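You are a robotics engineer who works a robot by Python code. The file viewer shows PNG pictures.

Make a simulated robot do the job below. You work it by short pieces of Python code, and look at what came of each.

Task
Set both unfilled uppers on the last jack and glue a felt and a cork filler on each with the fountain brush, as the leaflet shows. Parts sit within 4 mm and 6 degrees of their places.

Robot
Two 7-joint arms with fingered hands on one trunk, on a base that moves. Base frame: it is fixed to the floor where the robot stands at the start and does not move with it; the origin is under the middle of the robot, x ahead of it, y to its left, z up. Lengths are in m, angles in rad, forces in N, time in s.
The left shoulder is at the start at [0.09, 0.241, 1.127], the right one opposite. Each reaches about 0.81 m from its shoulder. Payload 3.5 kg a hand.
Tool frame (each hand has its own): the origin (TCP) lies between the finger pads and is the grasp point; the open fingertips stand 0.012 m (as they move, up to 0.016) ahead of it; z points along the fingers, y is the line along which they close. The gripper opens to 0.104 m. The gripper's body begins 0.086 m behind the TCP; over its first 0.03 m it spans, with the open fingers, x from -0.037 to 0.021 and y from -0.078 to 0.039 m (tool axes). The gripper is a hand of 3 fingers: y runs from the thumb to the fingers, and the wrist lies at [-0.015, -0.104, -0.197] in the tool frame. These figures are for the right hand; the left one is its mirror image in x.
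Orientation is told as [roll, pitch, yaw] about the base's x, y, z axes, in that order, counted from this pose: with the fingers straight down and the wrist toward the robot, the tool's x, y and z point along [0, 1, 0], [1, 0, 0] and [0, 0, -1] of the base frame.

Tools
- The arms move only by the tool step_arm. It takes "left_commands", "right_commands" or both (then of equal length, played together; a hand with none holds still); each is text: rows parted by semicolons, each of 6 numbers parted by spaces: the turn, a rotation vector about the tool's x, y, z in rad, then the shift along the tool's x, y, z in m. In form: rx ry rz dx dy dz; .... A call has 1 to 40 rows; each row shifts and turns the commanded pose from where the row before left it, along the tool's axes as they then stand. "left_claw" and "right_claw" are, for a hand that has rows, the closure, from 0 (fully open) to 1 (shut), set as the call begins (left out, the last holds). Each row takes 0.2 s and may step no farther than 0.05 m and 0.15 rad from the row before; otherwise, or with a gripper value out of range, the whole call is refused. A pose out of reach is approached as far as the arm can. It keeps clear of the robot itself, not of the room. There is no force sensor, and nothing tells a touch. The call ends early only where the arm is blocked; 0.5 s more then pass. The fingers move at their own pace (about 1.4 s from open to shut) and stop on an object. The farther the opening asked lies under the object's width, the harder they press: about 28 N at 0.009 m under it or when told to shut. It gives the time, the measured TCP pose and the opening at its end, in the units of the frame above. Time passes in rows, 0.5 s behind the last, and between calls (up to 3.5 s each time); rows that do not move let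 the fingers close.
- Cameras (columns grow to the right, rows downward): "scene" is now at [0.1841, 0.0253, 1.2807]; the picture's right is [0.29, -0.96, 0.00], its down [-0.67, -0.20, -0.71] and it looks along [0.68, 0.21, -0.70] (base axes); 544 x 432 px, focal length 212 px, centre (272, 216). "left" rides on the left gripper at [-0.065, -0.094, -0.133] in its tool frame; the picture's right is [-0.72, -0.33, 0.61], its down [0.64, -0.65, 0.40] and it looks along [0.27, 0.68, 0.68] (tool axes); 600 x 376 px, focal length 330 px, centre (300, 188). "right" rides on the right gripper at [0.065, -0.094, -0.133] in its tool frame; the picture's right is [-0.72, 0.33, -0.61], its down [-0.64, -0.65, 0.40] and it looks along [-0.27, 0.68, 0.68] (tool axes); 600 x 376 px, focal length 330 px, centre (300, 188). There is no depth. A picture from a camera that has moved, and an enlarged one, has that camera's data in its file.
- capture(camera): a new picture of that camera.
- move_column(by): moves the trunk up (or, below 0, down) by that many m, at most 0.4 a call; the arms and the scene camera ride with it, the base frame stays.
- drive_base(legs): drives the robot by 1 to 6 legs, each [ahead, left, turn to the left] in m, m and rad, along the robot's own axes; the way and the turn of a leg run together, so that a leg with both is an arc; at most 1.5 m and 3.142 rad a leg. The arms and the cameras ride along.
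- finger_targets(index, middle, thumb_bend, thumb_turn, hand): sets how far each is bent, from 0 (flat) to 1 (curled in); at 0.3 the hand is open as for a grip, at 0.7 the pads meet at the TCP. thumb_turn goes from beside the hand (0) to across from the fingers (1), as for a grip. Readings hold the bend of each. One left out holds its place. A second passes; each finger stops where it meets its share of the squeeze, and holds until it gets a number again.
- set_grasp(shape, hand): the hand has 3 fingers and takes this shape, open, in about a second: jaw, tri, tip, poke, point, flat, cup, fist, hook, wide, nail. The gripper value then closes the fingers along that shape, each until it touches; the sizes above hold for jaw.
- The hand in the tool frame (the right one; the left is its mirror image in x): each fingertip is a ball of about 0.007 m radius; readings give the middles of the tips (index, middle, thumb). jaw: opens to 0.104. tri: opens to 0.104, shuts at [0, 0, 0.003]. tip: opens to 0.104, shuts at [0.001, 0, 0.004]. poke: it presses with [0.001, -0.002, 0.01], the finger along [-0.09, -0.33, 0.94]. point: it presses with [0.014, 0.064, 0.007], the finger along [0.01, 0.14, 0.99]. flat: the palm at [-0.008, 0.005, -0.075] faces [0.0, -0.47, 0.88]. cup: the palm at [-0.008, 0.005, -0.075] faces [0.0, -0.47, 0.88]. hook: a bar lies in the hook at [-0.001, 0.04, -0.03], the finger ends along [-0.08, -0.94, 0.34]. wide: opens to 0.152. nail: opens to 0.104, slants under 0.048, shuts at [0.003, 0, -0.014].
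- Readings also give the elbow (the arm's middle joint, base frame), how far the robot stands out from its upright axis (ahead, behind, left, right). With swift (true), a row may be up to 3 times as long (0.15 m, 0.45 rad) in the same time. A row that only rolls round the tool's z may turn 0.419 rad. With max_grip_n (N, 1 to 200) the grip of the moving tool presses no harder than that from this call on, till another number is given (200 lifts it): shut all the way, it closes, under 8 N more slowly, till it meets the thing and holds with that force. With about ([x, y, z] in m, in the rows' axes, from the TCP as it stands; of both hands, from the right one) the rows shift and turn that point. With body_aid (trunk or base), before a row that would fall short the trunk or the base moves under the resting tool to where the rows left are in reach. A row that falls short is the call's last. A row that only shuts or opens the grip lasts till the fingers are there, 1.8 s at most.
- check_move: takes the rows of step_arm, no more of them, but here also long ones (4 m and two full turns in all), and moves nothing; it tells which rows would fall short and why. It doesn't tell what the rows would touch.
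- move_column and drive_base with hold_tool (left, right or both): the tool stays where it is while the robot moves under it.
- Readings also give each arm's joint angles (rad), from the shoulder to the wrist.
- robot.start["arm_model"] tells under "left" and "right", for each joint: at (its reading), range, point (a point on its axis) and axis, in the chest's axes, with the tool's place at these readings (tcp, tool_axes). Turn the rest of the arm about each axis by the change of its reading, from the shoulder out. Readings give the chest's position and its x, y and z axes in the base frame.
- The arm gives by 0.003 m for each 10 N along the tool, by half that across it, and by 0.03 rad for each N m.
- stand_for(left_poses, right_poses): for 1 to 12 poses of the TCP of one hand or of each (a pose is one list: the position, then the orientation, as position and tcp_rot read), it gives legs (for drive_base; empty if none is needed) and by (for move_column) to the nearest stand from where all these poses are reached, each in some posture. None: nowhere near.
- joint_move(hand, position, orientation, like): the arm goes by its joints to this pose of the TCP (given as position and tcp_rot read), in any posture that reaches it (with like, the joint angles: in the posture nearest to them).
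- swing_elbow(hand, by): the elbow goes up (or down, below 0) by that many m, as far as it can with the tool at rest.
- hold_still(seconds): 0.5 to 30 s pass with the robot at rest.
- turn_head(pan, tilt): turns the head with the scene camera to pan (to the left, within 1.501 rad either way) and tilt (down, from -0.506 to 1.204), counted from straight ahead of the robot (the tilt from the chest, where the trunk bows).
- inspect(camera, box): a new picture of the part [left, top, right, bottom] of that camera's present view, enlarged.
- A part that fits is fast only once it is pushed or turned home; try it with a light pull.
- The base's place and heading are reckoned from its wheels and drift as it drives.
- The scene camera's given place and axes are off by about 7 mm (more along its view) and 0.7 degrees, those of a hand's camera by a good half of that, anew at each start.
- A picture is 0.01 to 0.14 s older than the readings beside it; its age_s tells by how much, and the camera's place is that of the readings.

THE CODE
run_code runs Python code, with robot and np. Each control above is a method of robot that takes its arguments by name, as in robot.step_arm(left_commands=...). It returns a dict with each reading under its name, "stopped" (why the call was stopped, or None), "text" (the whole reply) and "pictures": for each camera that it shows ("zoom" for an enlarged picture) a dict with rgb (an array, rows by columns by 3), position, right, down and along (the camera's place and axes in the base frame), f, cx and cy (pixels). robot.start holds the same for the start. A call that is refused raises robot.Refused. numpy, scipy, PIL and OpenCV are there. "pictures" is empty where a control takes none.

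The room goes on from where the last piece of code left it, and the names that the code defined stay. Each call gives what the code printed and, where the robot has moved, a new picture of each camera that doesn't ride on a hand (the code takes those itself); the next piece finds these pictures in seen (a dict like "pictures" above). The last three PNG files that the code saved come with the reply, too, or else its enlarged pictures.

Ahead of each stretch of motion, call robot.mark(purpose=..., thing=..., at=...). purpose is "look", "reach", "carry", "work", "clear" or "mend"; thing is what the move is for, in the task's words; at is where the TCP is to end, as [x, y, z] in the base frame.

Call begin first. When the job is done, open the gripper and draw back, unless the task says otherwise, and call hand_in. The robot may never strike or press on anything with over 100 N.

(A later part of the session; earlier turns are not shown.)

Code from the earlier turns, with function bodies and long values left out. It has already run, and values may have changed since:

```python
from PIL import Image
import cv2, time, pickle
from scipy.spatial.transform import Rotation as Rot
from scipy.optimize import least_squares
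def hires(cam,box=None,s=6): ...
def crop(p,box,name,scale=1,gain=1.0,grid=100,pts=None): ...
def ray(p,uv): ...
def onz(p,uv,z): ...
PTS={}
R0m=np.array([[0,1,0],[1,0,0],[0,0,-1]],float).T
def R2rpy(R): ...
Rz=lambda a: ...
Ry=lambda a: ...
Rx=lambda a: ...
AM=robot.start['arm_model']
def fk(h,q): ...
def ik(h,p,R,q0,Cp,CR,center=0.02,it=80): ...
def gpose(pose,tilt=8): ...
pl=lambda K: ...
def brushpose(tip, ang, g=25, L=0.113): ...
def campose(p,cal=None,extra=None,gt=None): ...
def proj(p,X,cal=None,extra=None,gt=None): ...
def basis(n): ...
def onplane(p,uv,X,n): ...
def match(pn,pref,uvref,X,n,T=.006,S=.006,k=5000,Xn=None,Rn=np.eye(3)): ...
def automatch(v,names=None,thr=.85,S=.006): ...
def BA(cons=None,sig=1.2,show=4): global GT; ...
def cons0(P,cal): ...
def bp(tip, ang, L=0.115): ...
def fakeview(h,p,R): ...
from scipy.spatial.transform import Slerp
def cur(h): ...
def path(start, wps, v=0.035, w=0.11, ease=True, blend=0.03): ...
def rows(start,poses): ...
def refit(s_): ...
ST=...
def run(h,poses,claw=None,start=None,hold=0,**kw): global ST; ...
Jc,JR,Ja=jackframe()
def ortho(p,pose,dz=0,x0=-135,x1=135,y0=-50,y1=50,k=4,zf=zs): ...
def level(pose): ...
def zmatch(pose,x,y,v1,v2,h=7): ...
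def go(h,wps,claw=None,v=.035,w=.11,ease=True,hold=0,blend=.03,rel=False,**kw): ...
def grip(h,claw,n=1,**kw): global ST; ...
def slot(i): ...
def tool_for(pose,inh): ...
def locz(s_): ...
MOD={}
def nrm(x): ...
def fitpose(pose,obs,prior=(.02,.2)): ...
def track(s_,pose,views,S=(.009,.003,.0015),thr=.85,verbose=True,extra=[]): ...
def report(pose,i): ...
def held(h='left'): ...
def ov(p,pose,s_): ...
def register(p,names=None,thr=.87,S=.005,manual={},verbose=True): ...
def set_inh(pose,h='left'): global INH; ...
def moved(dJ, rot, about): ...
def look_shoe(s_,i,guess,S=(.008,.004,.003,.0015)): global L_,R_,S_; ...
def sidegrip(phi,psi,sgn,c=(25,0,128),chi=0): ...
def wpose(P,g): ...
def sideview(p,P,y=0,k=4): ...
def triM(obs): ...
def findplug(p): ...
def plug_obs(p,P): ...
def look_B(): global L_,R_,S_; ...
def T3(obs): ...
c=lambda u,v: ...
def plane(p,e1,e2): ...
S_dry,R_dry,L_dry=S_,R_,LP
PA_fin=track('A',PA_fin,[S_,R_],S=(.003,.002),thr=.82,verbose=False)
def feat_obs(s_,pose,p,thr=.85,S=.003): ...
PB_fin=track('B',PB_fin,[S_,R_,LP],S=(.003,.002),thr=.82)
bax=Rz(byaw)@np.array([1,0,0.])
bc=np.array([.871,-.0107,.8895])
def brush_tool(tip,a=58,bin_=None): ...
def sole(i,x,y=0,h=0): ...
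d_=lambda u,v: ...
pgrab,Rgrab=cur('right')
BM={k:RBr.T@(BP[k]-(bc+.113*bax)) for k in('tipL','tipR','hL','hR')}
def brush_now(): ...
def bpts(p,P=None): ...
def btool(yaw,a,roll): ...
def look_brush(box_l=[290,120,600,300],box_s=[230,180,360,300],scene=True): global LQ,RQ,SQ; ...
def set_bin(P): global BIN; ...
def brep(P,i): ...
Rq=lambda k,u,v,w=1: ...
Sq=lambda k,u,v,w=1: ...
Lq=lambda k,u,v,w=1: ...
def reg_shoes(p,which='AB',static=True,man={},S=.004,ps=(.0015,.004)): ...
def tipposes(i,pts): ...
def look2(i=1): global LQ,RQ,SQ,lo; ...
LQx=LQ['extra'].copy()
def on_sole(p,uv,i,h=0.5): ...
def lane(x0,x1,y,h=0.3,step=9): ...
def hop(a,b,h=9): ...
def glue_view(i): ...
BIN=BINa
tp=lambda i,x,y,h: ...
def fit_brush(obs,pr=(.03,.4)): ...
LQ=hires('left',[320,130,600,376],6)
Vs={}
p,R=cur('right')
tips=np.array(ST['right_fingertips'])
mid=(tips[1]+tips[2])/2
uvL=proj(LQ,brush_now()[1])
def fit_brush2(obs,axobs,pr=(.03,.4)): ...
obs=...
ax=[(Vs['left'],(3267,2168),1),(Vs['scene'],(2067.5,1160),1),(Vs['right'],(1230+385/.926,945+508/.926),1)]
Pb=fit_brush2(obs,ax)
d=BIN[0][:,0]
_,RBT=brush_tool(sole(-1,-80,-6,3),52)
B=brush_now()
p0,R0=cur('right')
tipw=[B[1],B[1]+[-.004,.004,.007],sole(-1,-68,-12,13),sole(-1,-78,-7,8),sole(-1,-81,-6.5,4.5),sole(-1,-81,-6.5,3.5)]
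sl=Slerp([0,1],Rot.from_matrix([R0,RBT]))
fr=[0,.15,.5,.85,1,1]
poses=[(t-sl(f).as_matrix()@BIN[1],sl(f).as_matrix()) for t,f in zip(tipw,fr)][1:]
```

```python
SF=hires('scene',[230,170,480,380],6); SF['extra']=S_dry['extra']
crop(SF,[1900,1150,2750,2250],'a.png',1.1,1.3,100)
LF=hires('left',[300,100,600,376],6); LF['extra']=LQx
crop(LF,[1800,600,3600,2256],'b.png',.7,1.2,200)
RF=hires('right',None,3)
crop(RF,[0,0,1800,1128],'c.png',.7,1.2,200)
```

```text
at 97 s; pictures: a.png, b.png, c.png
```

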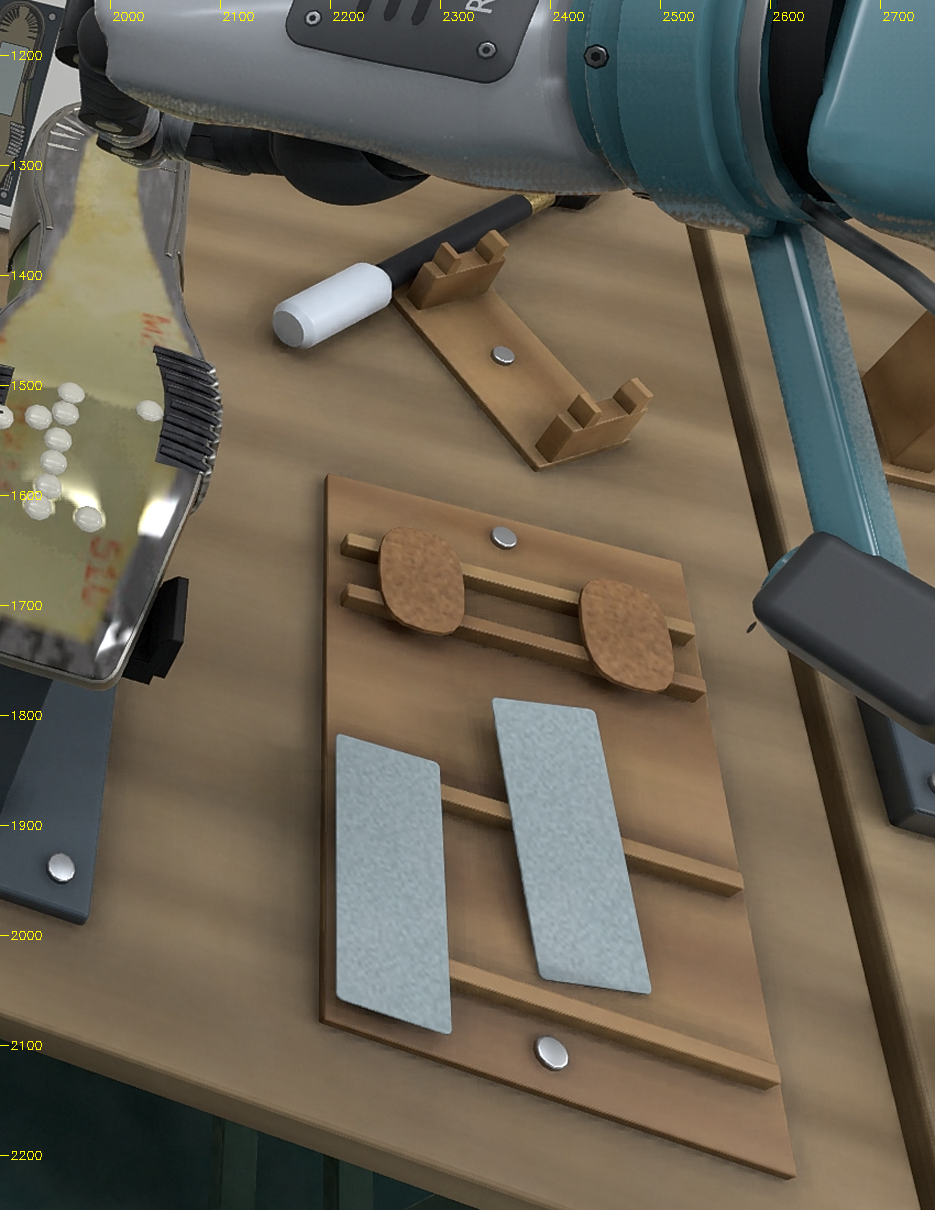

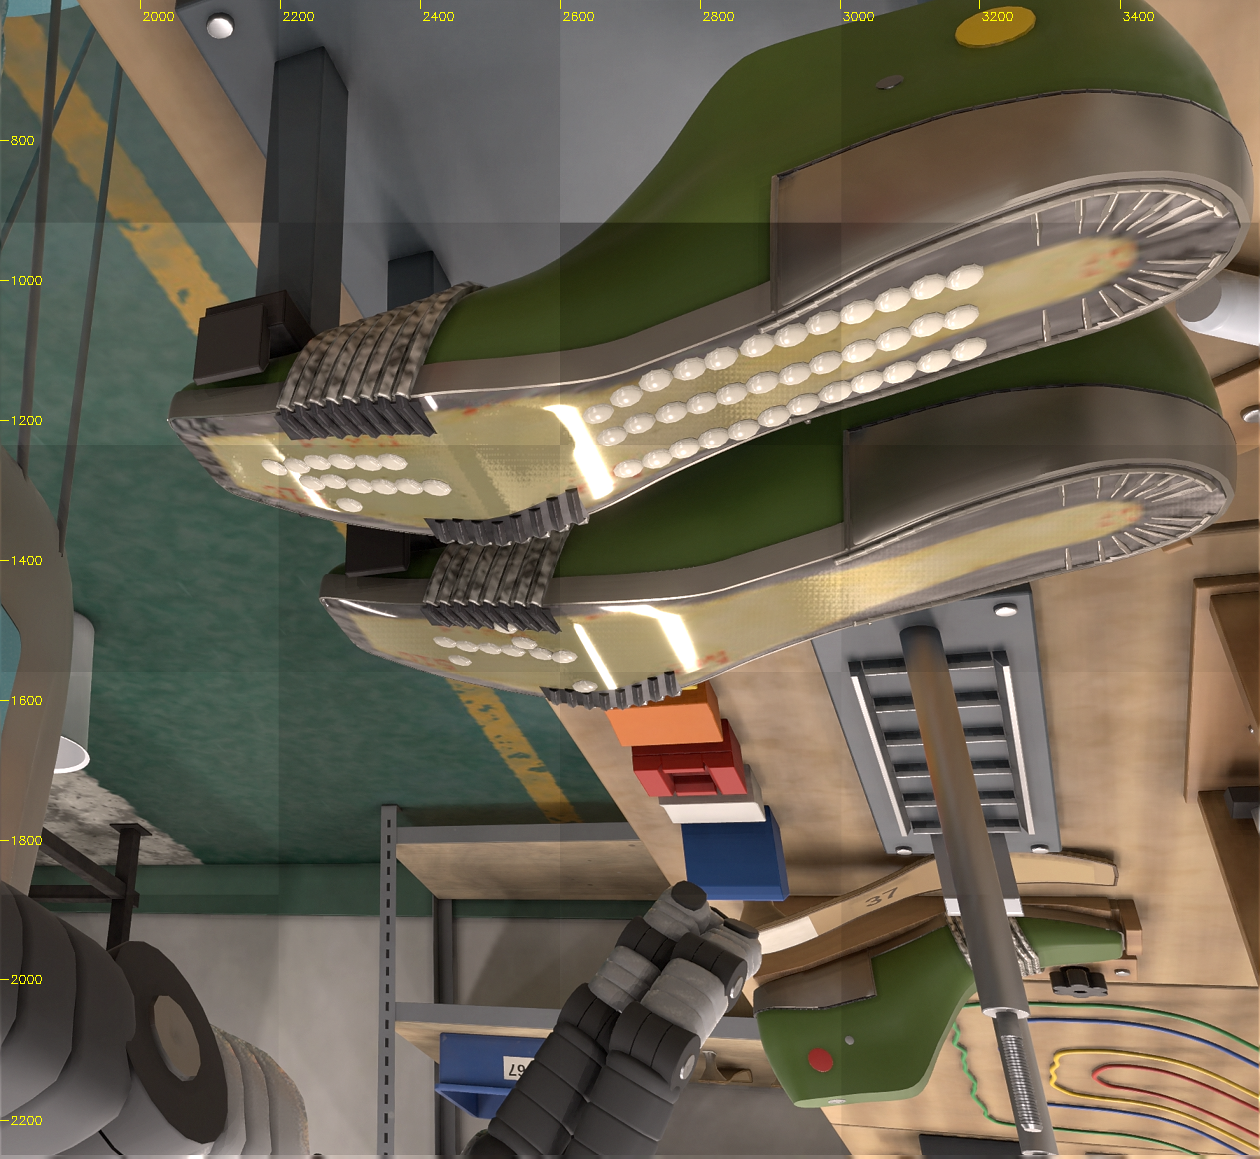

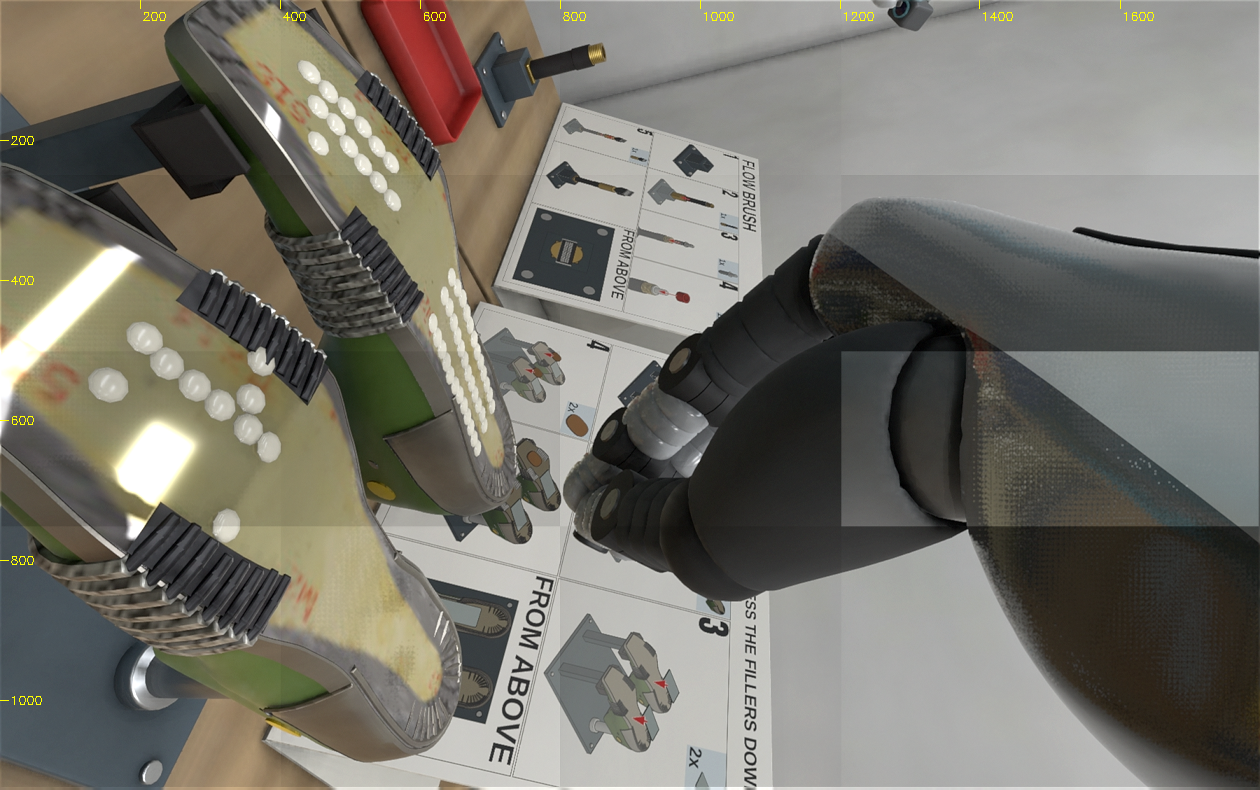

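```python
ob=register(SF); 
for s_,P in(('A',PA_fin),('B',PB_fin)):
    o=feat_obs(s_,P,SF,S=.004)
    print(s_,{k:(np.array(v)-proj(SF,P[0]@MOD[s_][k]+P[1])).round(1).tolist() for k,v in o.items()})
    o=feat_obs(s_,P,LF,S=.004)
    print(s_,'L',{k:(np.array(v)-proj(LF,P[0]@MOD[s_][k]+P[1])).round(1).tolist() for k,v in o.items()})
crop(SF,[2120,1290,2520,1600],'a.png',3,1.4,20)
crop(LF,[3400,950,3600,1450],'b.png',2,1.2,50)
```

```text
scene 54 med 0.59 -> 0.43 extra [-0.262   0.0297  0.0609  0.1267  0.1647  0.1438] ['bFL', 'bFR', 'tB', 'tF', 'bb', 'f1BL', 'f1BR', 'f1FR', 'f1FL', 'f2BL', 'f2BR', 'f2FR', 'f2FL', 'qBL', 'gTL', 'g1', 'g2', 'g3', 'g4', 'g5', 'c2', 'c1']
A {'rT1': [0.6, -0.0], 'rT2': [1.5, -1.2], 'lT1': [0.1, 1.6], 'lT2': [0.3, -2.4], 't3': [1.6, -1.4], 't4': [-1.0, 0.3], 't6': [-0.1, -0.9], 't7': [2.2, -1.8]}
A L {'rT1': [2.9, -3.8], 'rT2': [2.8, 1.7], 'lT1': [2.9, 0.2], 'lT2': [-0.4, 4.6], 't4': [3.8, -3.4], 't6': [-8.1, 1.6], 't8': [-5.3, 6.9], 't9': [0.1, 1.3], 't13': [-2.9, -1.3]}
B {'rT1': [-0.8, 1.3], 'rT2': [-0.2, 0.4], 'lT1': [0.1, -1.2], 't5': [-1.0, 1.8], 't6': [-2.5, 5.2], 't7': [1.4, -2.9], 't8': [1.0, -1.1], 't12': [0.8, -0.5]}
B L {'rT2': [2.9, -4.3], 'lT1': [-1.6, 0.6], 'lT2': [-0.2, 1.7], 't0': [1.3, 5.2], 't1': [2.4, 1.4], 't5': [0.1, -3.8], 't6': [-9.3, -1.2], 't7': [-2.7, 13.4], 't8': [-4.5, 10.4], 't13': [-4.5, 2.0], 't14': [-1.1, -5.7]}
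at 97 s; pictures: a.png, b.png
```

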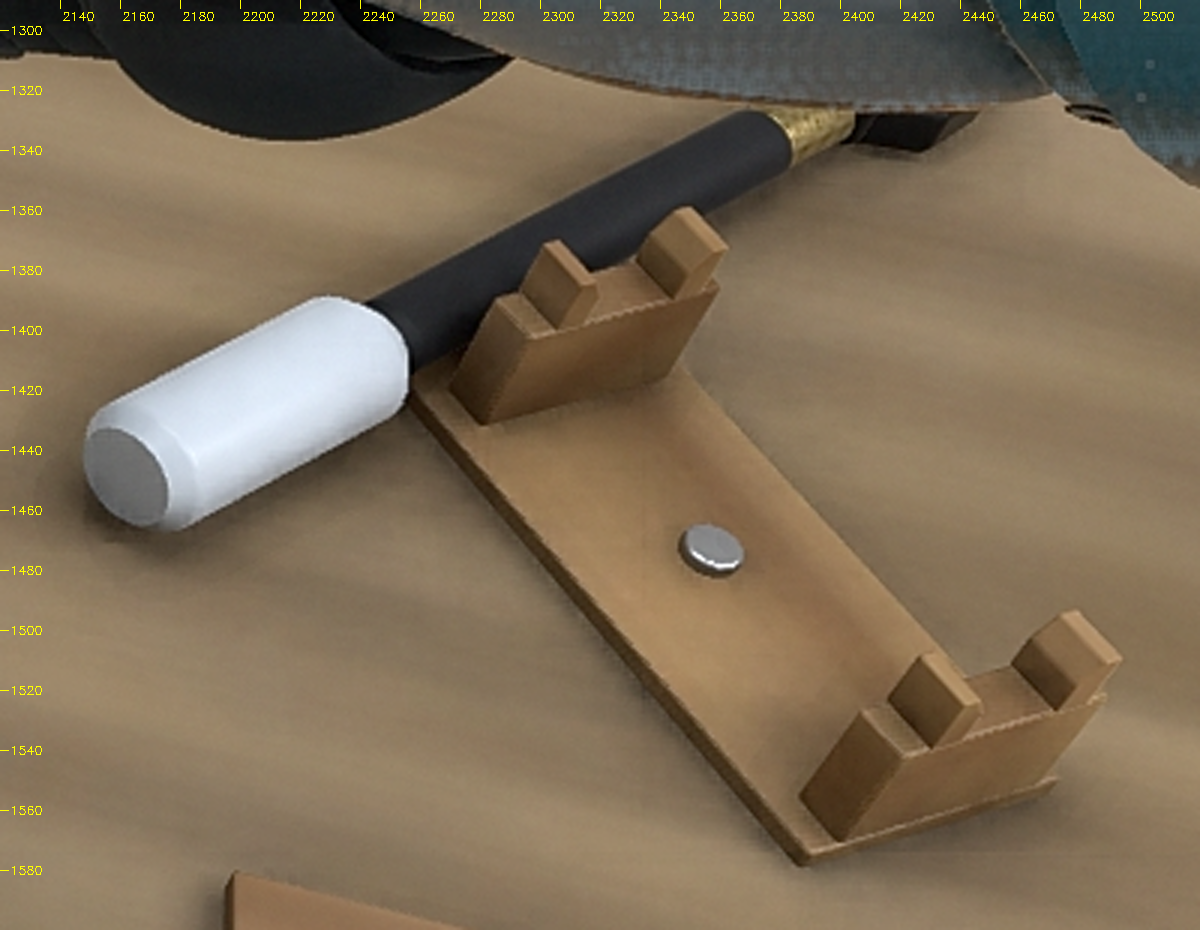

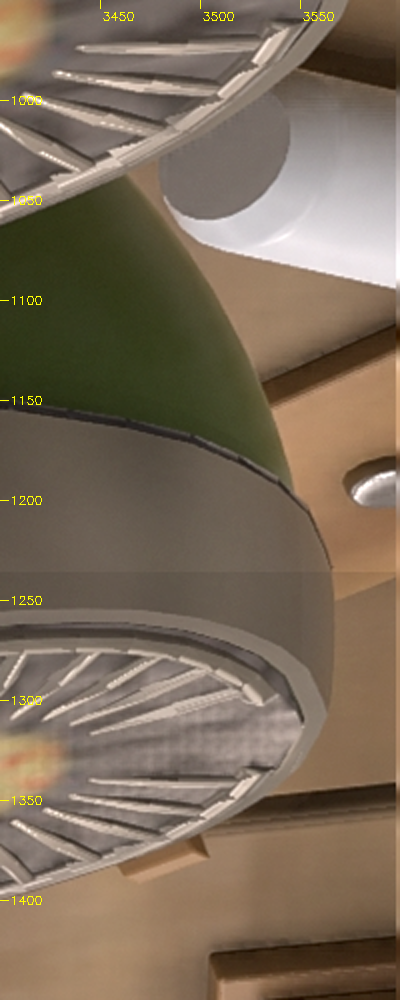

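```python
E,e=T3([(SF,(2162.3,1449)),(LF,(3512,1025))]); print('end',E,e)
S3=lambda u,v:(2120+u/3,1290+v/3)
for z in(.860,.8635,.867): print(z,'end',onz(SF,(2162.3,1449),z),'fer',onz(SF,(2377,1337),z-.005),np.linalg.norm(onz(SF,(2162.3,1449),z)-onz(SF,(2377,1337),z-.005)))
print('bottle/rod',onz(SF,S3(385,340),.862))
for n,uv,z in[('base BL',(412,388),.855),('base FL',(805,858),.855),('base FR',(1058,782),.855),('fork foot l',(452,388),.855),('fork foot fl',(485,423),.855),('fork foot fr',(665,378),.855)]: print(n,onz(SF,S3(*uv),z))
dist=np.linalg.norm(E-SF['position']); print('bottle dia',np.linalg.norm(np.array([240,327])-np.array([296,455]))/3*dist/SF['f']*np.dot((E-SF['position'])/dist,SF['along']))
print(bc,bax,pgrab,R2rpy(Rgrab))
print({k:v.round(4) for k,v in PTS.items() if k[0] in 'bgqt'})
```

```text
end [0.854  0.0867 0.8654] [0.6, 1.3]
0.86 end [0.8593 0.085  0.86  ] fer [ 0.9849 -0.0343  0.855 ] 0.1733286867186189
0.8635 end [0.8561 0.086  0.8635] fer [ 0.9809 -0.0325  0.8585] 0.17220781248134762
0.867 end [0.8529 0.087  0.867 ] fer [ 0.9769 -0.0308  0.862 ] 0.17108694557111262
bottle/rod [0.9035 0.0413 0.862 ]
base BL [0.9    0.0345 0.855 ]
base FL [ 0.8144 -0.0216  0.855 ]
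base FR [ 0.8422 -0.0632  0.855 ]
fork foot l [0.9021 0.0276 0.855 ]
fork foot fl [0.8953 0.0225 0.855 ]
fork foot fr [ 0.9158 -0.0093  0.855 ]
bottle dia 0.02393035572624226
[ 0.871  -0.0107  0.8895] [0.8358 0.549  0.    ] [ 0.8719 -0.01    0.8906] [ 0.262  0.001 -0.993]
{'bFL': array([0.5872, 0.3476, 0.8641]), 'bFR': array([0.5834, 0.1617, 0.8641]), 'bBR': array([0.8176, 0.1565, 0.8642]), 'tB': array([ 0.7703, -0.0019,  0.8602]), 'tF': array([0.5741, 0.0026, 0.8602]), 'bb': array([ 0.8748, -0.012 ,  0.8584]), 'bBL': array([0.8211, 0.3426, 0.8641]), 'qBL': array([0.9505, 0.2963, 0.9524]), 'qBR': array([0.9428, 0.2226, 0.9526]), 'qFL': array([0.9041, 0.3009, 0.8716]), 'qFR': array([0.8964, 0.2272, 0.8718]), 'gTL': array([1.0752, 0.5917, 1.1164]), 'g1': array([1.059 , 0.5846, 1.0896]), 'g2': array([1.0457, 0.4521, 1.09  ]), 'g3': array([1.0328, 0.3183, 1.0899]), 'g4': array([0.9807, 0.4579, 0.9765]), 'g5': array([0.9666, 0.3246, 0.9766]), 'g6': array([0.953 , 0.1919, 0.9765]), 'g7': array([0.902 , 0.331 , 0.8628]), 'g8': array([0.8881, 0.198 , 0.8631]), 'br_end': array([ 0.7673, -0.0787,  0.8911]), 'br_hL': array([0.9411, 0.0536, 0.8916]), 'br_hR': array([0.9575, 0.0333, 0.8969]), 'br_tL': array([0.964 , 0.0612, 0.8829]), 'br_tR': array([0.9753, 0.0405, 0.8911])}
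at 97 s; pictures: none, as the robot has not moved
```

```python
Eb=np.array([0.8545,0.0866,0.8645]); Fb=onz(SF,(2377,1337),.8595); db=(Fb-Eb)/np.linalg.norm(Fb-Eb); print(Fb,np.linalg.norm(Fb-Eb),db,np.degrees(np.arctan2(db[1],db[0])))
q0=np.array(ST['right_joint angles']); Cp=np.array(ST['chest position']); CR=np.array(ST['chest axes']).T
print(np.array(AM['right']['range']).T)
def chain(seq,q=None,n=6,verbose=True):
    q=q0.copy() if q is None else q; prev=cur('right'); out=[]
    for nm,p,R in seq:
        sl=Slerp([0,1],Rot.from_matrix([prev[1],R])); worst=0; mm=9
        for f in np.linspace(0,1,n+1)[1:]:
            q,e,m=ik('right',prev[0]+(np.array(p)-prev[0])*f,sl(f).as_matrix(),q,Cp,CR); worst=max(worst,e); mm=min(mm,m)
        prev=(np.array(p),R)
        if verbose: print(nm,np.round(p,3),q.round(2),'err',round(e,4),'worst',round(worst,4),'margin',round(m,2),round(mm,2))
    return q
G=Eb+db*.138
print('option 2'); chain([('mid',[.8,.05,1.12],Rz(-20)@R0m),('mid',[.9,0,1.05],Rz(-100)@R0m),('pick',G,Rz(-133.7)@R0m)])
print('option 1')
def tool1(az,a,roll=0): # brush azimuth, dip, roll; tip on the tool's -x side
    return Rz(az)@Ry(a)@Rx(roll)@Rz(90)@R0m
print(tool1(0,0))
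seq=[('mid',[.85,.05,1.1],tool1(-43.7,0)),('pick',G,tool1(-43.7,0)),('up',[.9,0.02,1.05],tool1(-50,10))]
for x,sl_ in((-75,-11),(-9,12),(72,14)):
    R=Ry(sl_)@tool1(-90,50); seq.append(('brush',sole(-1,x,0,0)+R[:,0]*.1,R))
seq+=[('mid',[.85,.08,1.13],tool1(-40,20)),('over',[.883,-.003,1.0],tool1(33.3,0,-20)),('stand',[.883,-.003,.893],tool1(33.3,0,-20))]
chain(seq)
```

```text
[ 0.9798 -0.032   0.8595] 0.172586095454513 [ 0.7258 -0.6873 -0.029 ] -43.442093940526014
[[-1.1519 -0.4014 -2.5656  0.0349 -2.8623 -2.0071 -3.002 ]
 [ 2.9671  2.5656  2.5656  2.5133  2.8623  2.0071  3.002 ]]
option 2
mid [0.8  0.05 1.12] [ 1.99  0.57 -1.68  1.72  1.19 -1.53  1.49] err 0.0 worst 0.0 margin 0.47 0.22
mid [0.9  0.   1.05] [ 1.72 -0.21 -1.47  0.03  0.83 -1.82  1.89] err 0.0381 worst 0.0381 margin 0.0 0.0
pick [ 0.955 -0.008  0.861] [ 1.48 -0.13 -1.4   0.03  0.83 -1.78  2.47] err 0.156 worst 0.156 margin 0.0 0.0
option 1
[[-1.  0.  0.]
 [ 0.  1.  0.]
 [ 0.  0. -1.]]
mid [0.85 0.05 1.1 ] [ 1.6   0.59 -1.18  1.3   1.5  -1.24 -0.14] err 0.0 worst 0.0 margin 0.77 0.32
pick [ 0.955 -0.008  0.861] [ 1.37  0.09 -0.81  0.03  1.42 -0.94 -1.17] err 0.0495 worst 0.0495 margin 0.0 0.0
up [0.9  0.02 1.05] [ 1.5   0.42 -0.98  0.79  1.49 -1.27 -0.39] err 0.0 worst 0.0315 margin 0.74 0.0
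brush [0.612 0.261 1.11 ] [ 0.94  0.4  -1.02  2.51  0.3  -1.47  1.76] err 0.0045 worst 0.0045 margin 0.0 0.0
brush [0.708 0.259 1.109] [ 1.3   0.49 -1.08  2.02  0.97 -1.18  1.79] err 0.0 worst 0.0 margin 0.49 0.06
brush [0.792 0.256 1.089] [ 1.34  0.41 -1.1   1.63  1.12 -1.04  1.51] err 0.0 worst 0.0 margin 0.81 0.55
mid [0.85 0.08 1.13] [ 1.63  0.38 -1.03  0.82  1.73 -1.46 -0.33] err 0.0 worst 0.0 margin 0.55 0.55
over [ 0.883 -0.003  1.   ] [ 1.66  0.03 -1.24  0.1   1.48 -1.71 -2.07] err 0.0319 worst 0.0329 margin 0.06 0.06
stand [ 0.883 -0.003  0.893] [ 1.48  0.02 -1.18  0.1   1.41 -1.54 -2.11] err 0.0421 worst 0.0421 margin 0.06 0.06
at 97 s; pictures: none, as the robot has not moved
```

```python
P6=lambda p,R:[*map(float,p),*map(float,R2rpy(R))]
cands={'pick':(G,tool1(-43.4,0)),'pick-10':(G,tool1(-43.4,0,-10)),'pick+10':(G,tool1(-43.4,0,10)),'stand-20':(np.array([.883,-.003,.893]),tool1(33.3,0,-20)),'stand-10':(np.array([.883,-.003,.893]),tool1(33.3,0,-10)),'opt2':(G,Rz(-133.4)@R0m)}
for k,(p_,R_) in cands.items():
    r=robot.stand_for(right_poses=[P6(p_,R_)]); print(k,{a:b for a,b in r.items() if a in('legs','by')} or r['text'])
r=robot.check_move(right_commands=rows(cur('right'),[(np.array([.85,.05,1.1]),tool1(-43.4,0)),(G,tool1(-43.4,0))])); print(r['text'])
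print(robot.start['text'][:1500])
S_=robot.capture(camera='scene')['pictures']['scene']
Image.fromarray(cv2.resize(S_['rgb'],None,fx=2.2,fy=2.2,interpolation=cv2.INTER_CUBIC)).save('a.png')
```

```text
pick {'legs': [[0.075, 0.0, 0.0], [0.0, 0.0, 0.262]], 'by': -0.1}
pick-10 {'legs': [[0.075, 0.0, 0.0], [0.0, 0.0, 0.262]], 'by': -0.1}
pick+10 {'legs': [[0.15, -0.075, 0.0]], 'by': 0.0}
stand-20 {'legs': [[0.075, 0.0, 0.0], [0.0, 0.0, 0.262]], 'by': -0.1}
stand-10 {'legs': [[0.15, -0.075, 0.0], [0.0, 0.0, 0.262]], 'by': 0.0}
opt2 {'legs': [[0.075, 0.0, 0.0], [0.0, 0.0, 1.047]], 'by': -0.1}
right hand would fall short: row 2 (row 2: the arm is stretched; short by 0.066 m and 0.0 rad; the last pose is in reach with the trunk moved by -0.2 m; with body_aid the robot looks for a place from which the rows are in reach)
right fingertips at the last pose, as now bent (base frame): [[0.951, 0.0, 0.856], [0.958, -0.013, 0.857], [0.951, -0.009, 0.859]]
time: 0.0
left_position: [0.4159, 0.3874, 1.2288]
left_tcp_rot: [0.001, -0.001, -0.001]
left_opening: 0.1035
left_shape: jaw
left_bend: [0.3, 0.3, 0.3, 0.97]
left_fingertips: [[-0.0057, 0.0579, 0.0029], [0.0109, 0.059, 0.0038], [0.0001, -0.0594, 0.0022]]
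left_joint angles: [2.176, 1.21, -0.916, 1.806, 1.59, -2.011, 0.572]
left_elbow: [0.201, 0.5135, 1.1947]
right_position: [0.4726, -0.0001, 1.1918]
right_tcp_rot: [-0.002, -0.001, 0.001]
right_opening: 0.1037
right_shape: jaw
right_bend: [0.3, 0.3, 0.3, 0.97]
right_fingertips: [[0.0062, 0.0578, 0.0032], [-0.0108, 0.059, 0.0038], [-0.0003, -0.0585, 0.0017]]
right_joint angles: [2.201, 0.173, -1.166, 1.613, -1.778, 1.939, -1.784]
right_elbow: [0.3593, -0.2657, 1.2632]
trunk travel left (down, up): [-0.225, 0.529]
robot x, y, heading: [-0.0021, 0.0005, 0.004]
stands out: [0.549, 0.24, 0.585, 0.331]
chest position: [0.0697, 0.0015, 1.1311]
chest axes: [[0.9807, 0.0, -0.1953], [0.0, 1.0, 0.0], [0.1953, 0.0, 0.9807]]
head pan, tilt: [0.293, 0.782]
at 97 s; pictures: scene, a.png
```

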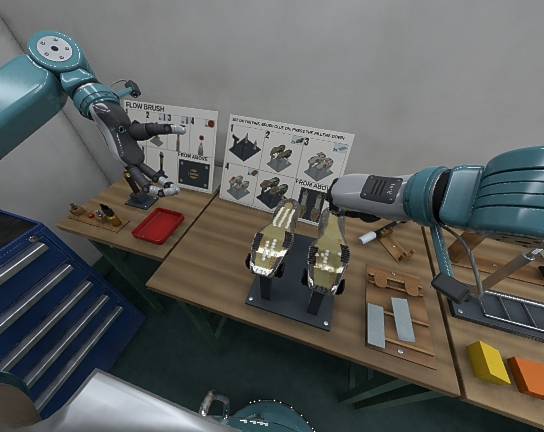

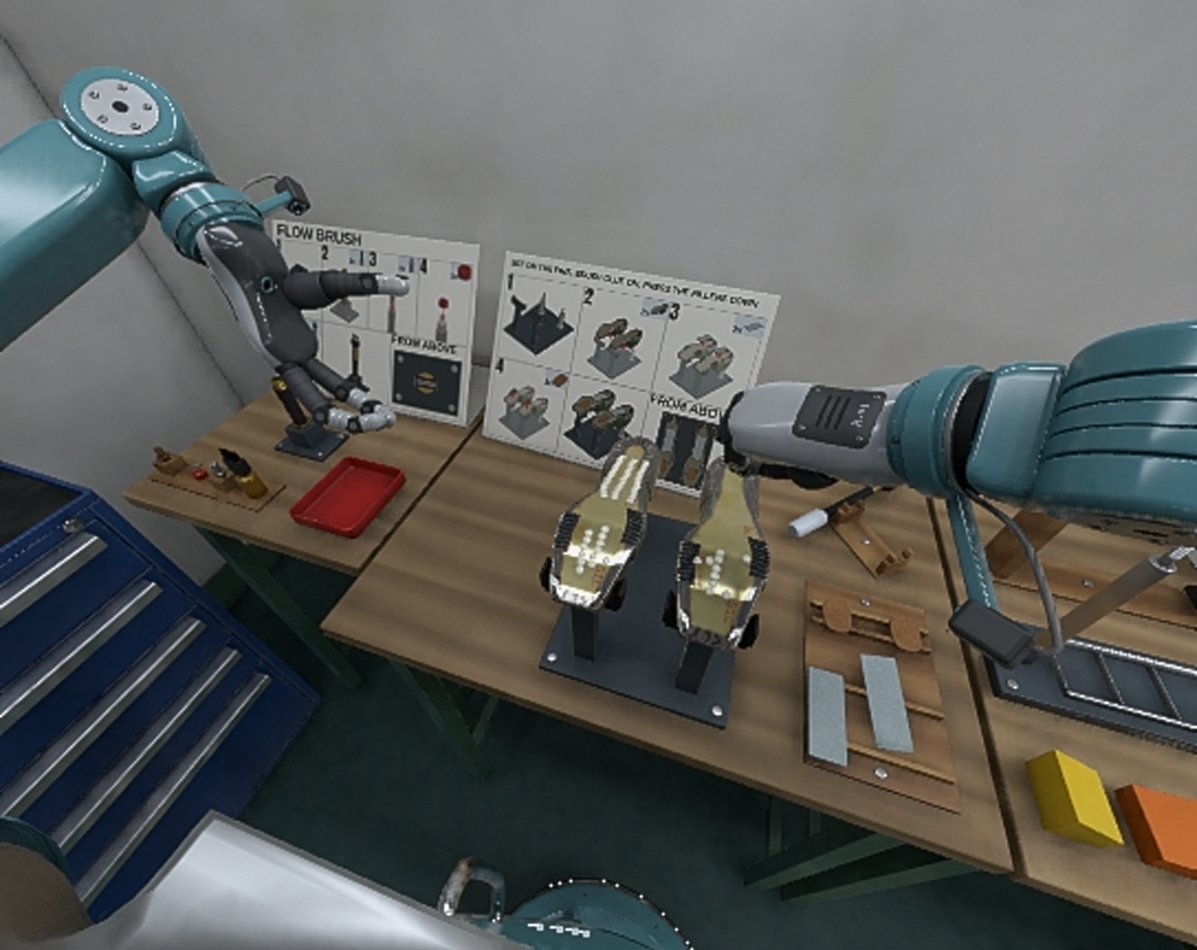

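```python
SG=hires('scene',[400,190,544,340],6); SG['extra']=SF['extra']
crop(SG,[2400,1140,3264,2040],'a.png',1.3,1.3,100)
crop(LF,[2900,1350,3600,2256],'b.png',1.2,1.2,100)
Gb=Eb+db*.042; print(Gb)
seq=[('mid',[.80,.09,1.12],tool1(-43.4,0,-10)),('over',Gb+[0,0,.08],tool1(-43.4,0,-10)),('pick',Gb,tool1(-43.4,0,-10)),('up',Gb+[0,0,.1],tool1(-43.4,0,-10)),('up2',[.86,0.10,1.15],tool1(-90,20,-10)),('up3',[.84,0.17,1.2],tool1(-140,40,-10))]
for x in (-80,-55,-9,72):
    R=JR@tool1(-180,45,-10); seq.append(('brush',sole(-1,x,0,0)+R[:,0]*.195,R))
seq+=[('up3',[.86,0.15,1.2],tool1(-120,30,-10)),('mid',[.8,.05,1.15],tool1(-40,10,-20)),('over',[.8025,-.04,1.0],tool1(33.3,0,-35)),('stand',[.8025,-.0557,.893],tool1(33.3,0,-35))]
chain(seq)
```

```text
[0.885  0.0577 0.8633]
mid [0.8  0.09 1.12] [ 1.78  0.52 -1.37  1.39  1.58 -1.36  0.06] err 0.0 worst 0.0 margin 0.64 0.32
over [0.885 0.058 0.943] [ 1.39  0.29 -1.13  0.79  1.31 -1.18 -0.42] err 0.0 worst 0.0 margin 0.69 0.67
pick [0.885 0.058 0.863] [ 1.27  0.18 -1.02  0.56  1.23 -1.06 -0.59] err 0.0 worst 0.0 margin 0.53 0.53
up [0.885 0.058 0.963] [ 1.43  0.31 -1.15  0.82  1.34 -1.21 -0.4 ] err 0.0 worst 0.0 margin 0.71 0.6
up2 [0.86 0.1  1.15] [ 1.77  0.47 -1.3   1.21  1.45 -1.31  0.82] err 0.0 worst 0.0 margin 0.69 0.69
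up3 [0.84 0.17 1.2 ] [ 1.84  0.4  -1.37  1.65  0.97 -1.52  2.25] err 0.0 worst 0.0 margin 0.48 0.48
brush [0.759 0.194 1.172] [ 1.93  0.04 -1.55  1.68  1.06 -2.01  3.  ] err 0.0743 worst 0.0743 margin 0.0 0.0
brush [0.784 0.193 1.175] [ 1.91  0.03 -1.54  1.58  1.   -2.01  3.  ] err 0.0411 worst 0.0688 margin 0.0 0.0
brush [0.83  0.192 1.172] [ 1.84  0.   -1.49  1.38  0.85 -2.    2.94] err 0.0 worst 0.0314 margin 0.01 0.0
brush [0.911 0.189 1.153] [ 1.48 -0.26 -0.84  0.92 -0.06 -1.86  2.37] err 0.0 worst 0.014 margin 0.15 0.0
up3 [0.86 0.15 1.2 ] [ 1.89  0.42 -1.39  1.39  1.26 -1.35  1.65] err 0.0 worst 0.0 margin 0.66 0.14
mid [0.8  0.05 1.15] [ 1.87  0.4  -1.41  0.95  1.83 -1.62 -0.25] err 0.0 worst 0.0 margin 0.38 0.38
over [ 0.802 -0.04   1.   ] [ 1.69  0.55 -1.6   1.25  1.62 -1.54 -1.45] err 0.0 worst 0.0 margin 0.46 0.38
stand [ 0.802 -0.056  0.893] [ 1.42  0.54 -1.5   1.17  1.43 -1.43 -1.53] err 0.0 worst 0.0 margin 0.58 0.48
at 97 s; pictures: a.png, b.png
```

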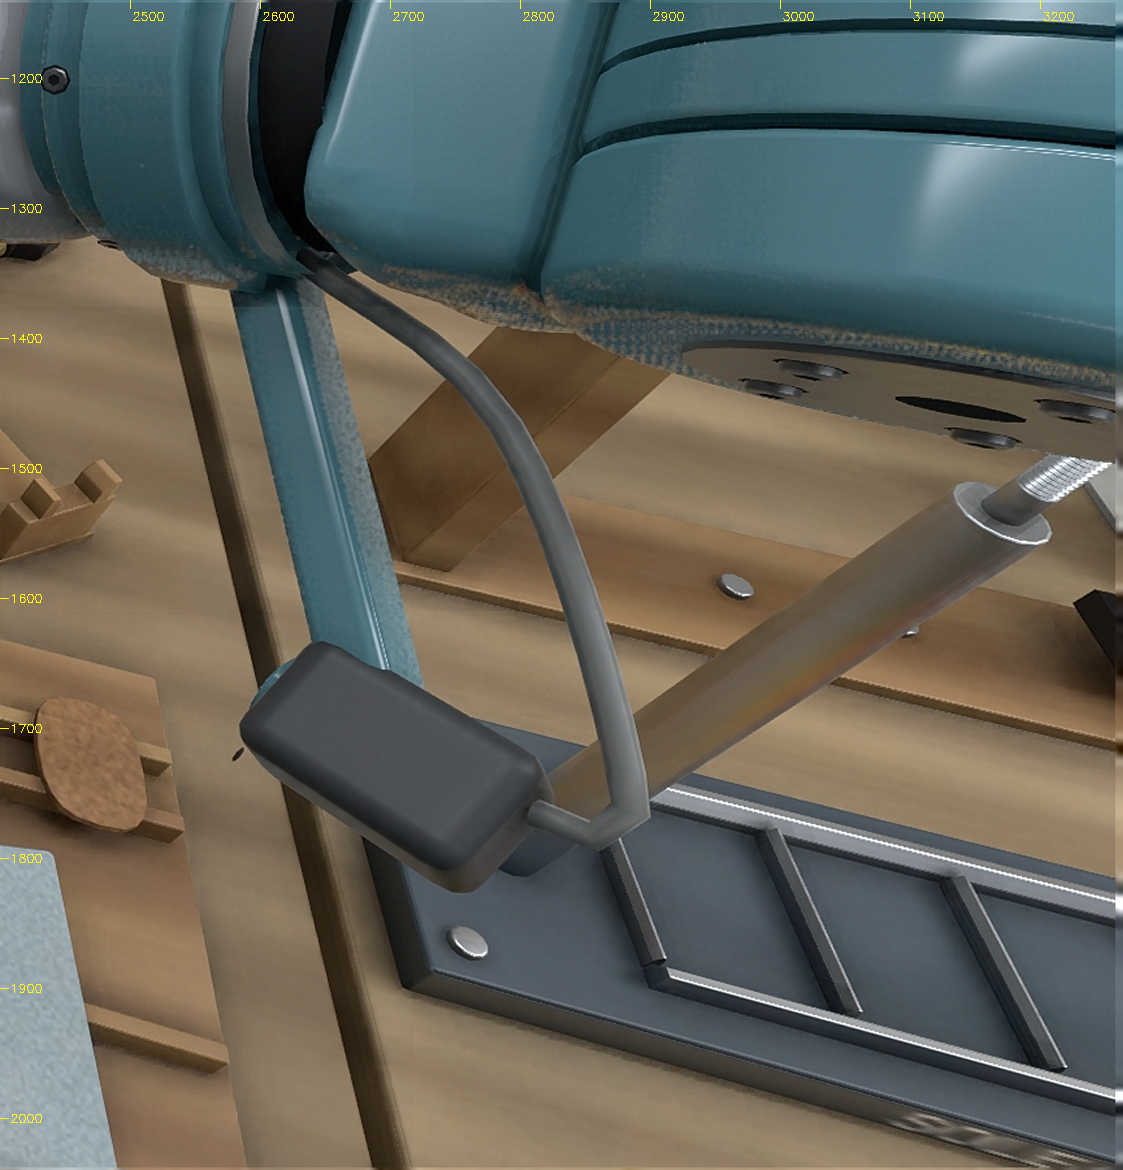

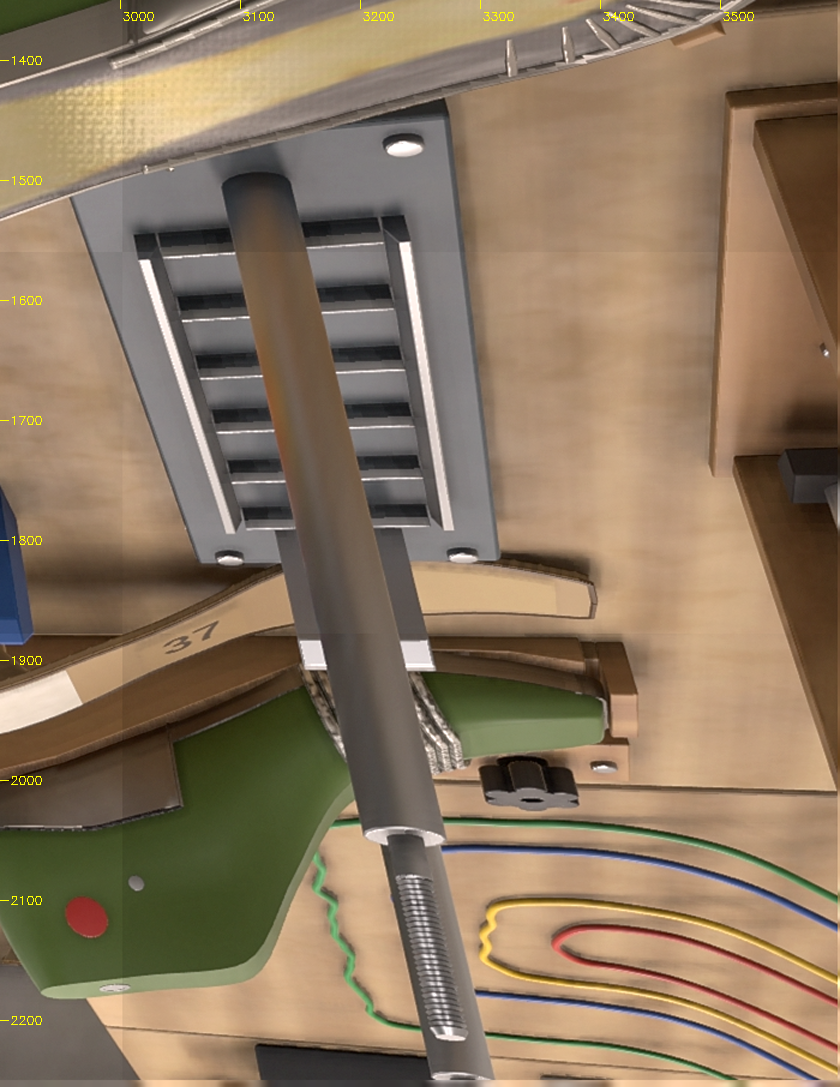

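```python
X,e=T3([(SG,(3171,1535)),(LF,(3236,2046))]); print('post shoulder',X,e); post=X.copy()
o,d=ray(LF,(3273,2209)); tt=((X-o)[:2]@d[:2])/(d[:2]@d[:2]); print('top',o+d*tt); print('base',onz(LF,(3113,1503),.866))
print('post dia',80*((X-LF['position'])@LF['along'])/LF['f'])
def elbow_wrist(q):
    P,Q,pts,axs=fk('right',q); return Cp+CR@pts[3],Cp+CR@pts[5]
qa=chain([('over',Gb+[0,0,.08],tool1(-43.4,0,-10)),('up2',[.75,0.08,1.15],tool1(-20,20,-10))],verbose=False)
for az in(-90,-45,-20,0,20):
  for a in(40,50):
    q=qa.copy(); s=''
    for x in (72,30,-9,-55,-80):
        R=JR@tool1(az,a,-10); t=sole(-1,x,0,0)+R[:,0]*.195
        for _ in range(2): q,e,m=ik('right',t,R,q,Cp,CR)
        s+=f' | {e:.3f} {m:.2f}'
    print(az,a,s,q.round(2),t.round(3),[x.round(2) for x in elbow_wrist(q)])
```

```text
post shoulder [ 0.7401 -0.1636  1.051 ] [2.1, 2.5]
top [ 0.7396 -0.1636  1.0961]
base [ 0.7405 -0.1608  0.866 ]
post dia 0.02493738810745896
-90 40  | 0.000 0.56 | 0.000 0.60 | 0.000 0.62 | 0.000 0.56 | 0.000 0.48 [ 1.73  0.22 -1.31  2.03  1.06 -1.3   2.05] [0.624 0.346 1.159] [array([ 0.6 , -0.07,  1.25]), array([0.55, 0.2 , 1.31])]
-90 50  | 0.000 0.69 | 0.000 0.72 | 0.000 0.60 | 0.000 0.44 | 0.000 0.35 [ 1.55  0.33 -1.15  2.16  0.98 -1.29  2.03] [0.624 0.322 1.183] [array([ 0.59, -0.1 ,  1.2 ]), array([0.55, 0.15, 1.31])]
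-45 40  | 0.000 0.65 | 0.000 0.70 | 0.000 0.68 | 0.000 0.51 | 0.000 0.42 [ 1.61  0.36 -1.2   2.1   1.63 -1.09  1.16] [0.518 0.304 1.159] [array([ 0.59, -0.11,  1.22]), array([0.57, 0.15, 1.31])]
-45 50  | 0.000 0.65 | 0.000 0.71 | 0.000 0.75 | 0.000 0.56 | 0.000 0.46 [ 1.45  0.41 -1.03  2.05  1.73 -1.11  1.04] [0.534 0.287 1.183] [array([ 0.58, -0.13,  1.18]), array([0.6 , 0.12, 1.31])]
-20 40  | 0.000 0.51 | 0.000 0.57 | 0.000 0.62 | 0.000 0.56 | 0.000 0.47 [ 1.5   0.37 -1.07  2.05  1.96 -1.28  0.65] [0.482 0.25  1.159] [array([ 0.58, -0.12,  1.19]), array([0.6 , 0.13, 1.31])]
-20 50  | 0.000 0.38 | 0.000 0.46 | 0.000 0.52 | 0.000 0.59 | 0.000 0.60 [ 1.39  0.35 -0.95  1.91  2.06 -1.38  0.58] [0.504 0.242 1.183] [array([ 0.58, -0.11,  1.16]), array([0.64, 0.12, 1.31])]
0 40  | 0.000 0.29 | 0.000 0.36 | 0.000 0.42 | 0.000 0.49 | 0.000 0.53 [ 1.5   0.38 -1.07  1.97  2.19 -1.47  0.29] [0.472 0.2   1.159] [array([ 0.58, -0.12,  1.19]), array([0.62, 0.13, 1.31])]
0 50  | 0.000 0.10 | 0.000 0.21 | 0.000 0.29 | 0.000 0.37 | 0.000 0.42 [ 1.44  0.32 -1.    1.78  2.29 -1.59  0.27] [0.496 0.199 1.183] [array([ 0.59, -0.1 ,  1.17]), array([0.67, 0.13, 1.31])]
20 40  | 0.000 0.07 | 0.000 0.16 | 0.000 0.22 | 0.000 0.30 | 0.000 0.35 [ 1.59  0.4  -1.18  1.87  2.39 -1.66 -0.07] [0.48  0.148 1.159] [array([ 0.58, -0.12,  1.21]), array([0.64, 0.13, 1.31])]
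20 50  | 0.104 0.00 | 0.012 0.00 | 0.000 0.06 | 0.000 0.16 | 0.000 0.21 [ 1.57  0.3  -1.16  1.64  2.48 -1.79 -0.05] [0.503 0.156 1.183] [array([ 0.59, -0.1 ,  1.21]), array([0.69, 0.15, 1.31])]
at 97 s; pictures: none, as the robot has not moved
```

```python
Gb=Eb+db*.044
Rpk=tool1(-43.4,1.7,-8)
robot.mark(purpose='mend',thing='fallen fountain brush',at=(Gb+[0,0,.006]).tolist())
p0,R0=cur('right'); sl=Slerp([0,1],Rot.from_matrix([R0,Rpk]))
go('right',[([.77,.10,1.115],sl(.55).as_matrix()),([.865,.06,1.03],Rpk),(Gb+[0,0,.035],Rpk)],claw=.63)
RH=hires('right',None,3); SH=hires('scene',[330,190,430,290],6); SH['extra']=SF['extra']
p,R=cur('right'); axp=[Eb+db*s for s in(0,.022,.044,.065,.1705,.237)]
crop(RH,[0,0,1800,1128],'a.png',.7,1.3,200,pts=[proj(RH,x) for x in axp])
crop(SH,[2000,1150,2580,1700],'b.png',1.8,1.3,50,pts=[proj(SH,x) for x in axp]+[proj(SH,p+R@np.array(t)) for t in ST['right_fingertips']])
print([ (p+R@np.array(t)).round(4) for t in ST['right_fingertips']])
```

```text
t 100.0 stopped None pos [0.8844 0.0555 0.8977] err mm [-2.0337 -0.8574 -0.5253] rot err deg [ 0.1862 -0.0168 -0.3881] open 0.0389
 tips [[0.0059, 0.0257, 0.0041], [-0.0117, 0.026, 0.0038], [0.0001, -0.0267, 0.0037]] q [1.414, 0.3, -1.408, 0.703, 1.609, -0.983, -0.499] chest [0.2771, 0.2091, 1.2295]
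[array([0.8972, 0.0777, 0.8903]), array([0.9101, 0.0658, 0.89  ]), array([0.8657, 0.0361, 0.8977])]
at 100 s; pictures: scene, a.png, b.png
```

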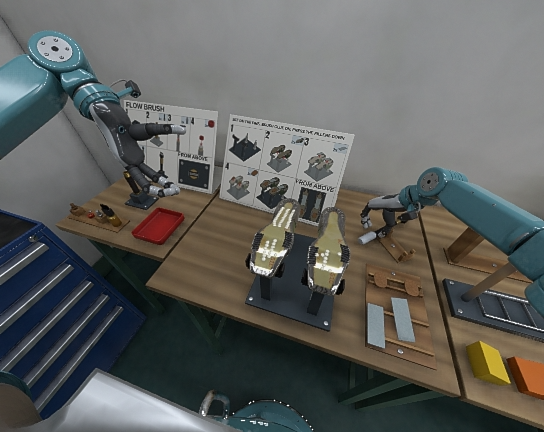

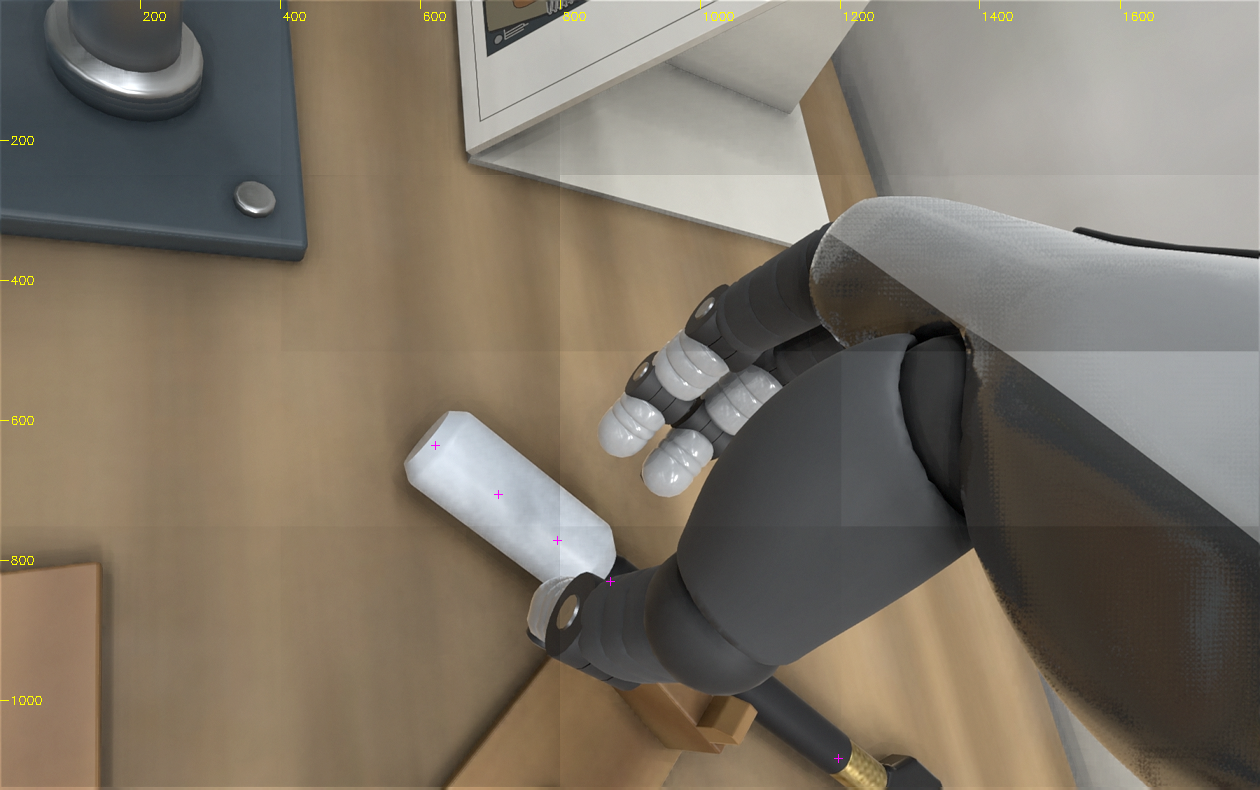

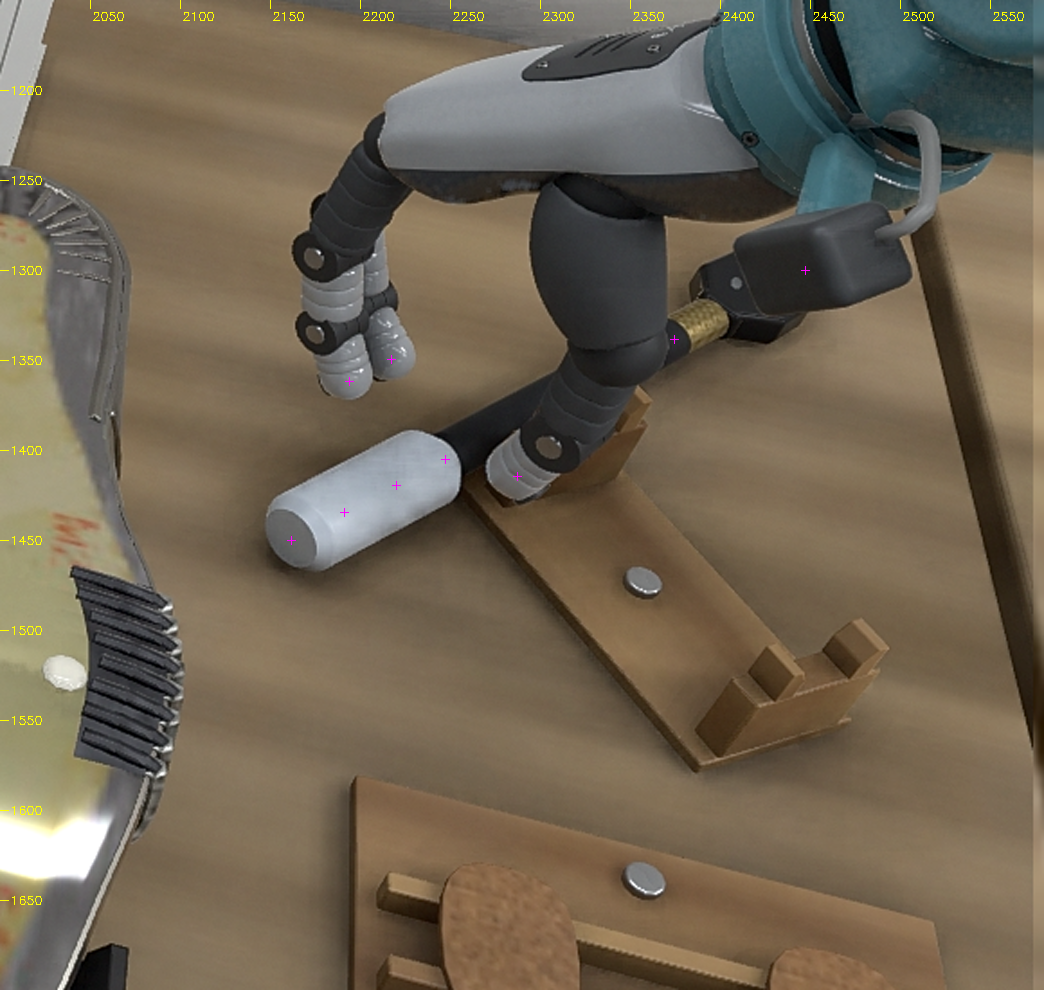

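```python
pg=Gb+Rpk@np.array([0,0,-.003])
go('right',[(pg,Rpk)],v=.015)
p,R=cur('right'); print('axis in tool',R.T@(Gb-p)*1000,[ (p+R@np.array(t)).round(4) for t in ST['right_fingertips']])
RH2=hires('right',[200,120,420,330],6); crop(RH2,[1200,720,2520,1980],'a.png',.8,1.3,100,pts=[proj(RH2,x) for x in axp])
```

```text
t 101.3 stopped None pos [0.8883 0.0578 0.8662] err mm [1.5154 1.1998 0.0052] rot err deg [-0.3779 -0.0317  0.1265] open 0.0389
 tips [[0.0059, 0.0257, 0.0041], [-0.0117, 0.026, 0.0038], [0.0001, -0.0267, 0.0037]] q [1.368, 0.22, -1.381, 0.541, 1.62, -0.951, -0.62] chest [0.2771, 0.209, 1.2295]
axis in tool [ 0.296  -1.8774  3.2865] [array([0.9009, 0.0801, 0.8586]), array([0.9139, 0.0682, 0.8584]), array([0.8698, 0.0382, 0.8664])]
at 101 s; pictures: scene, a.png
```

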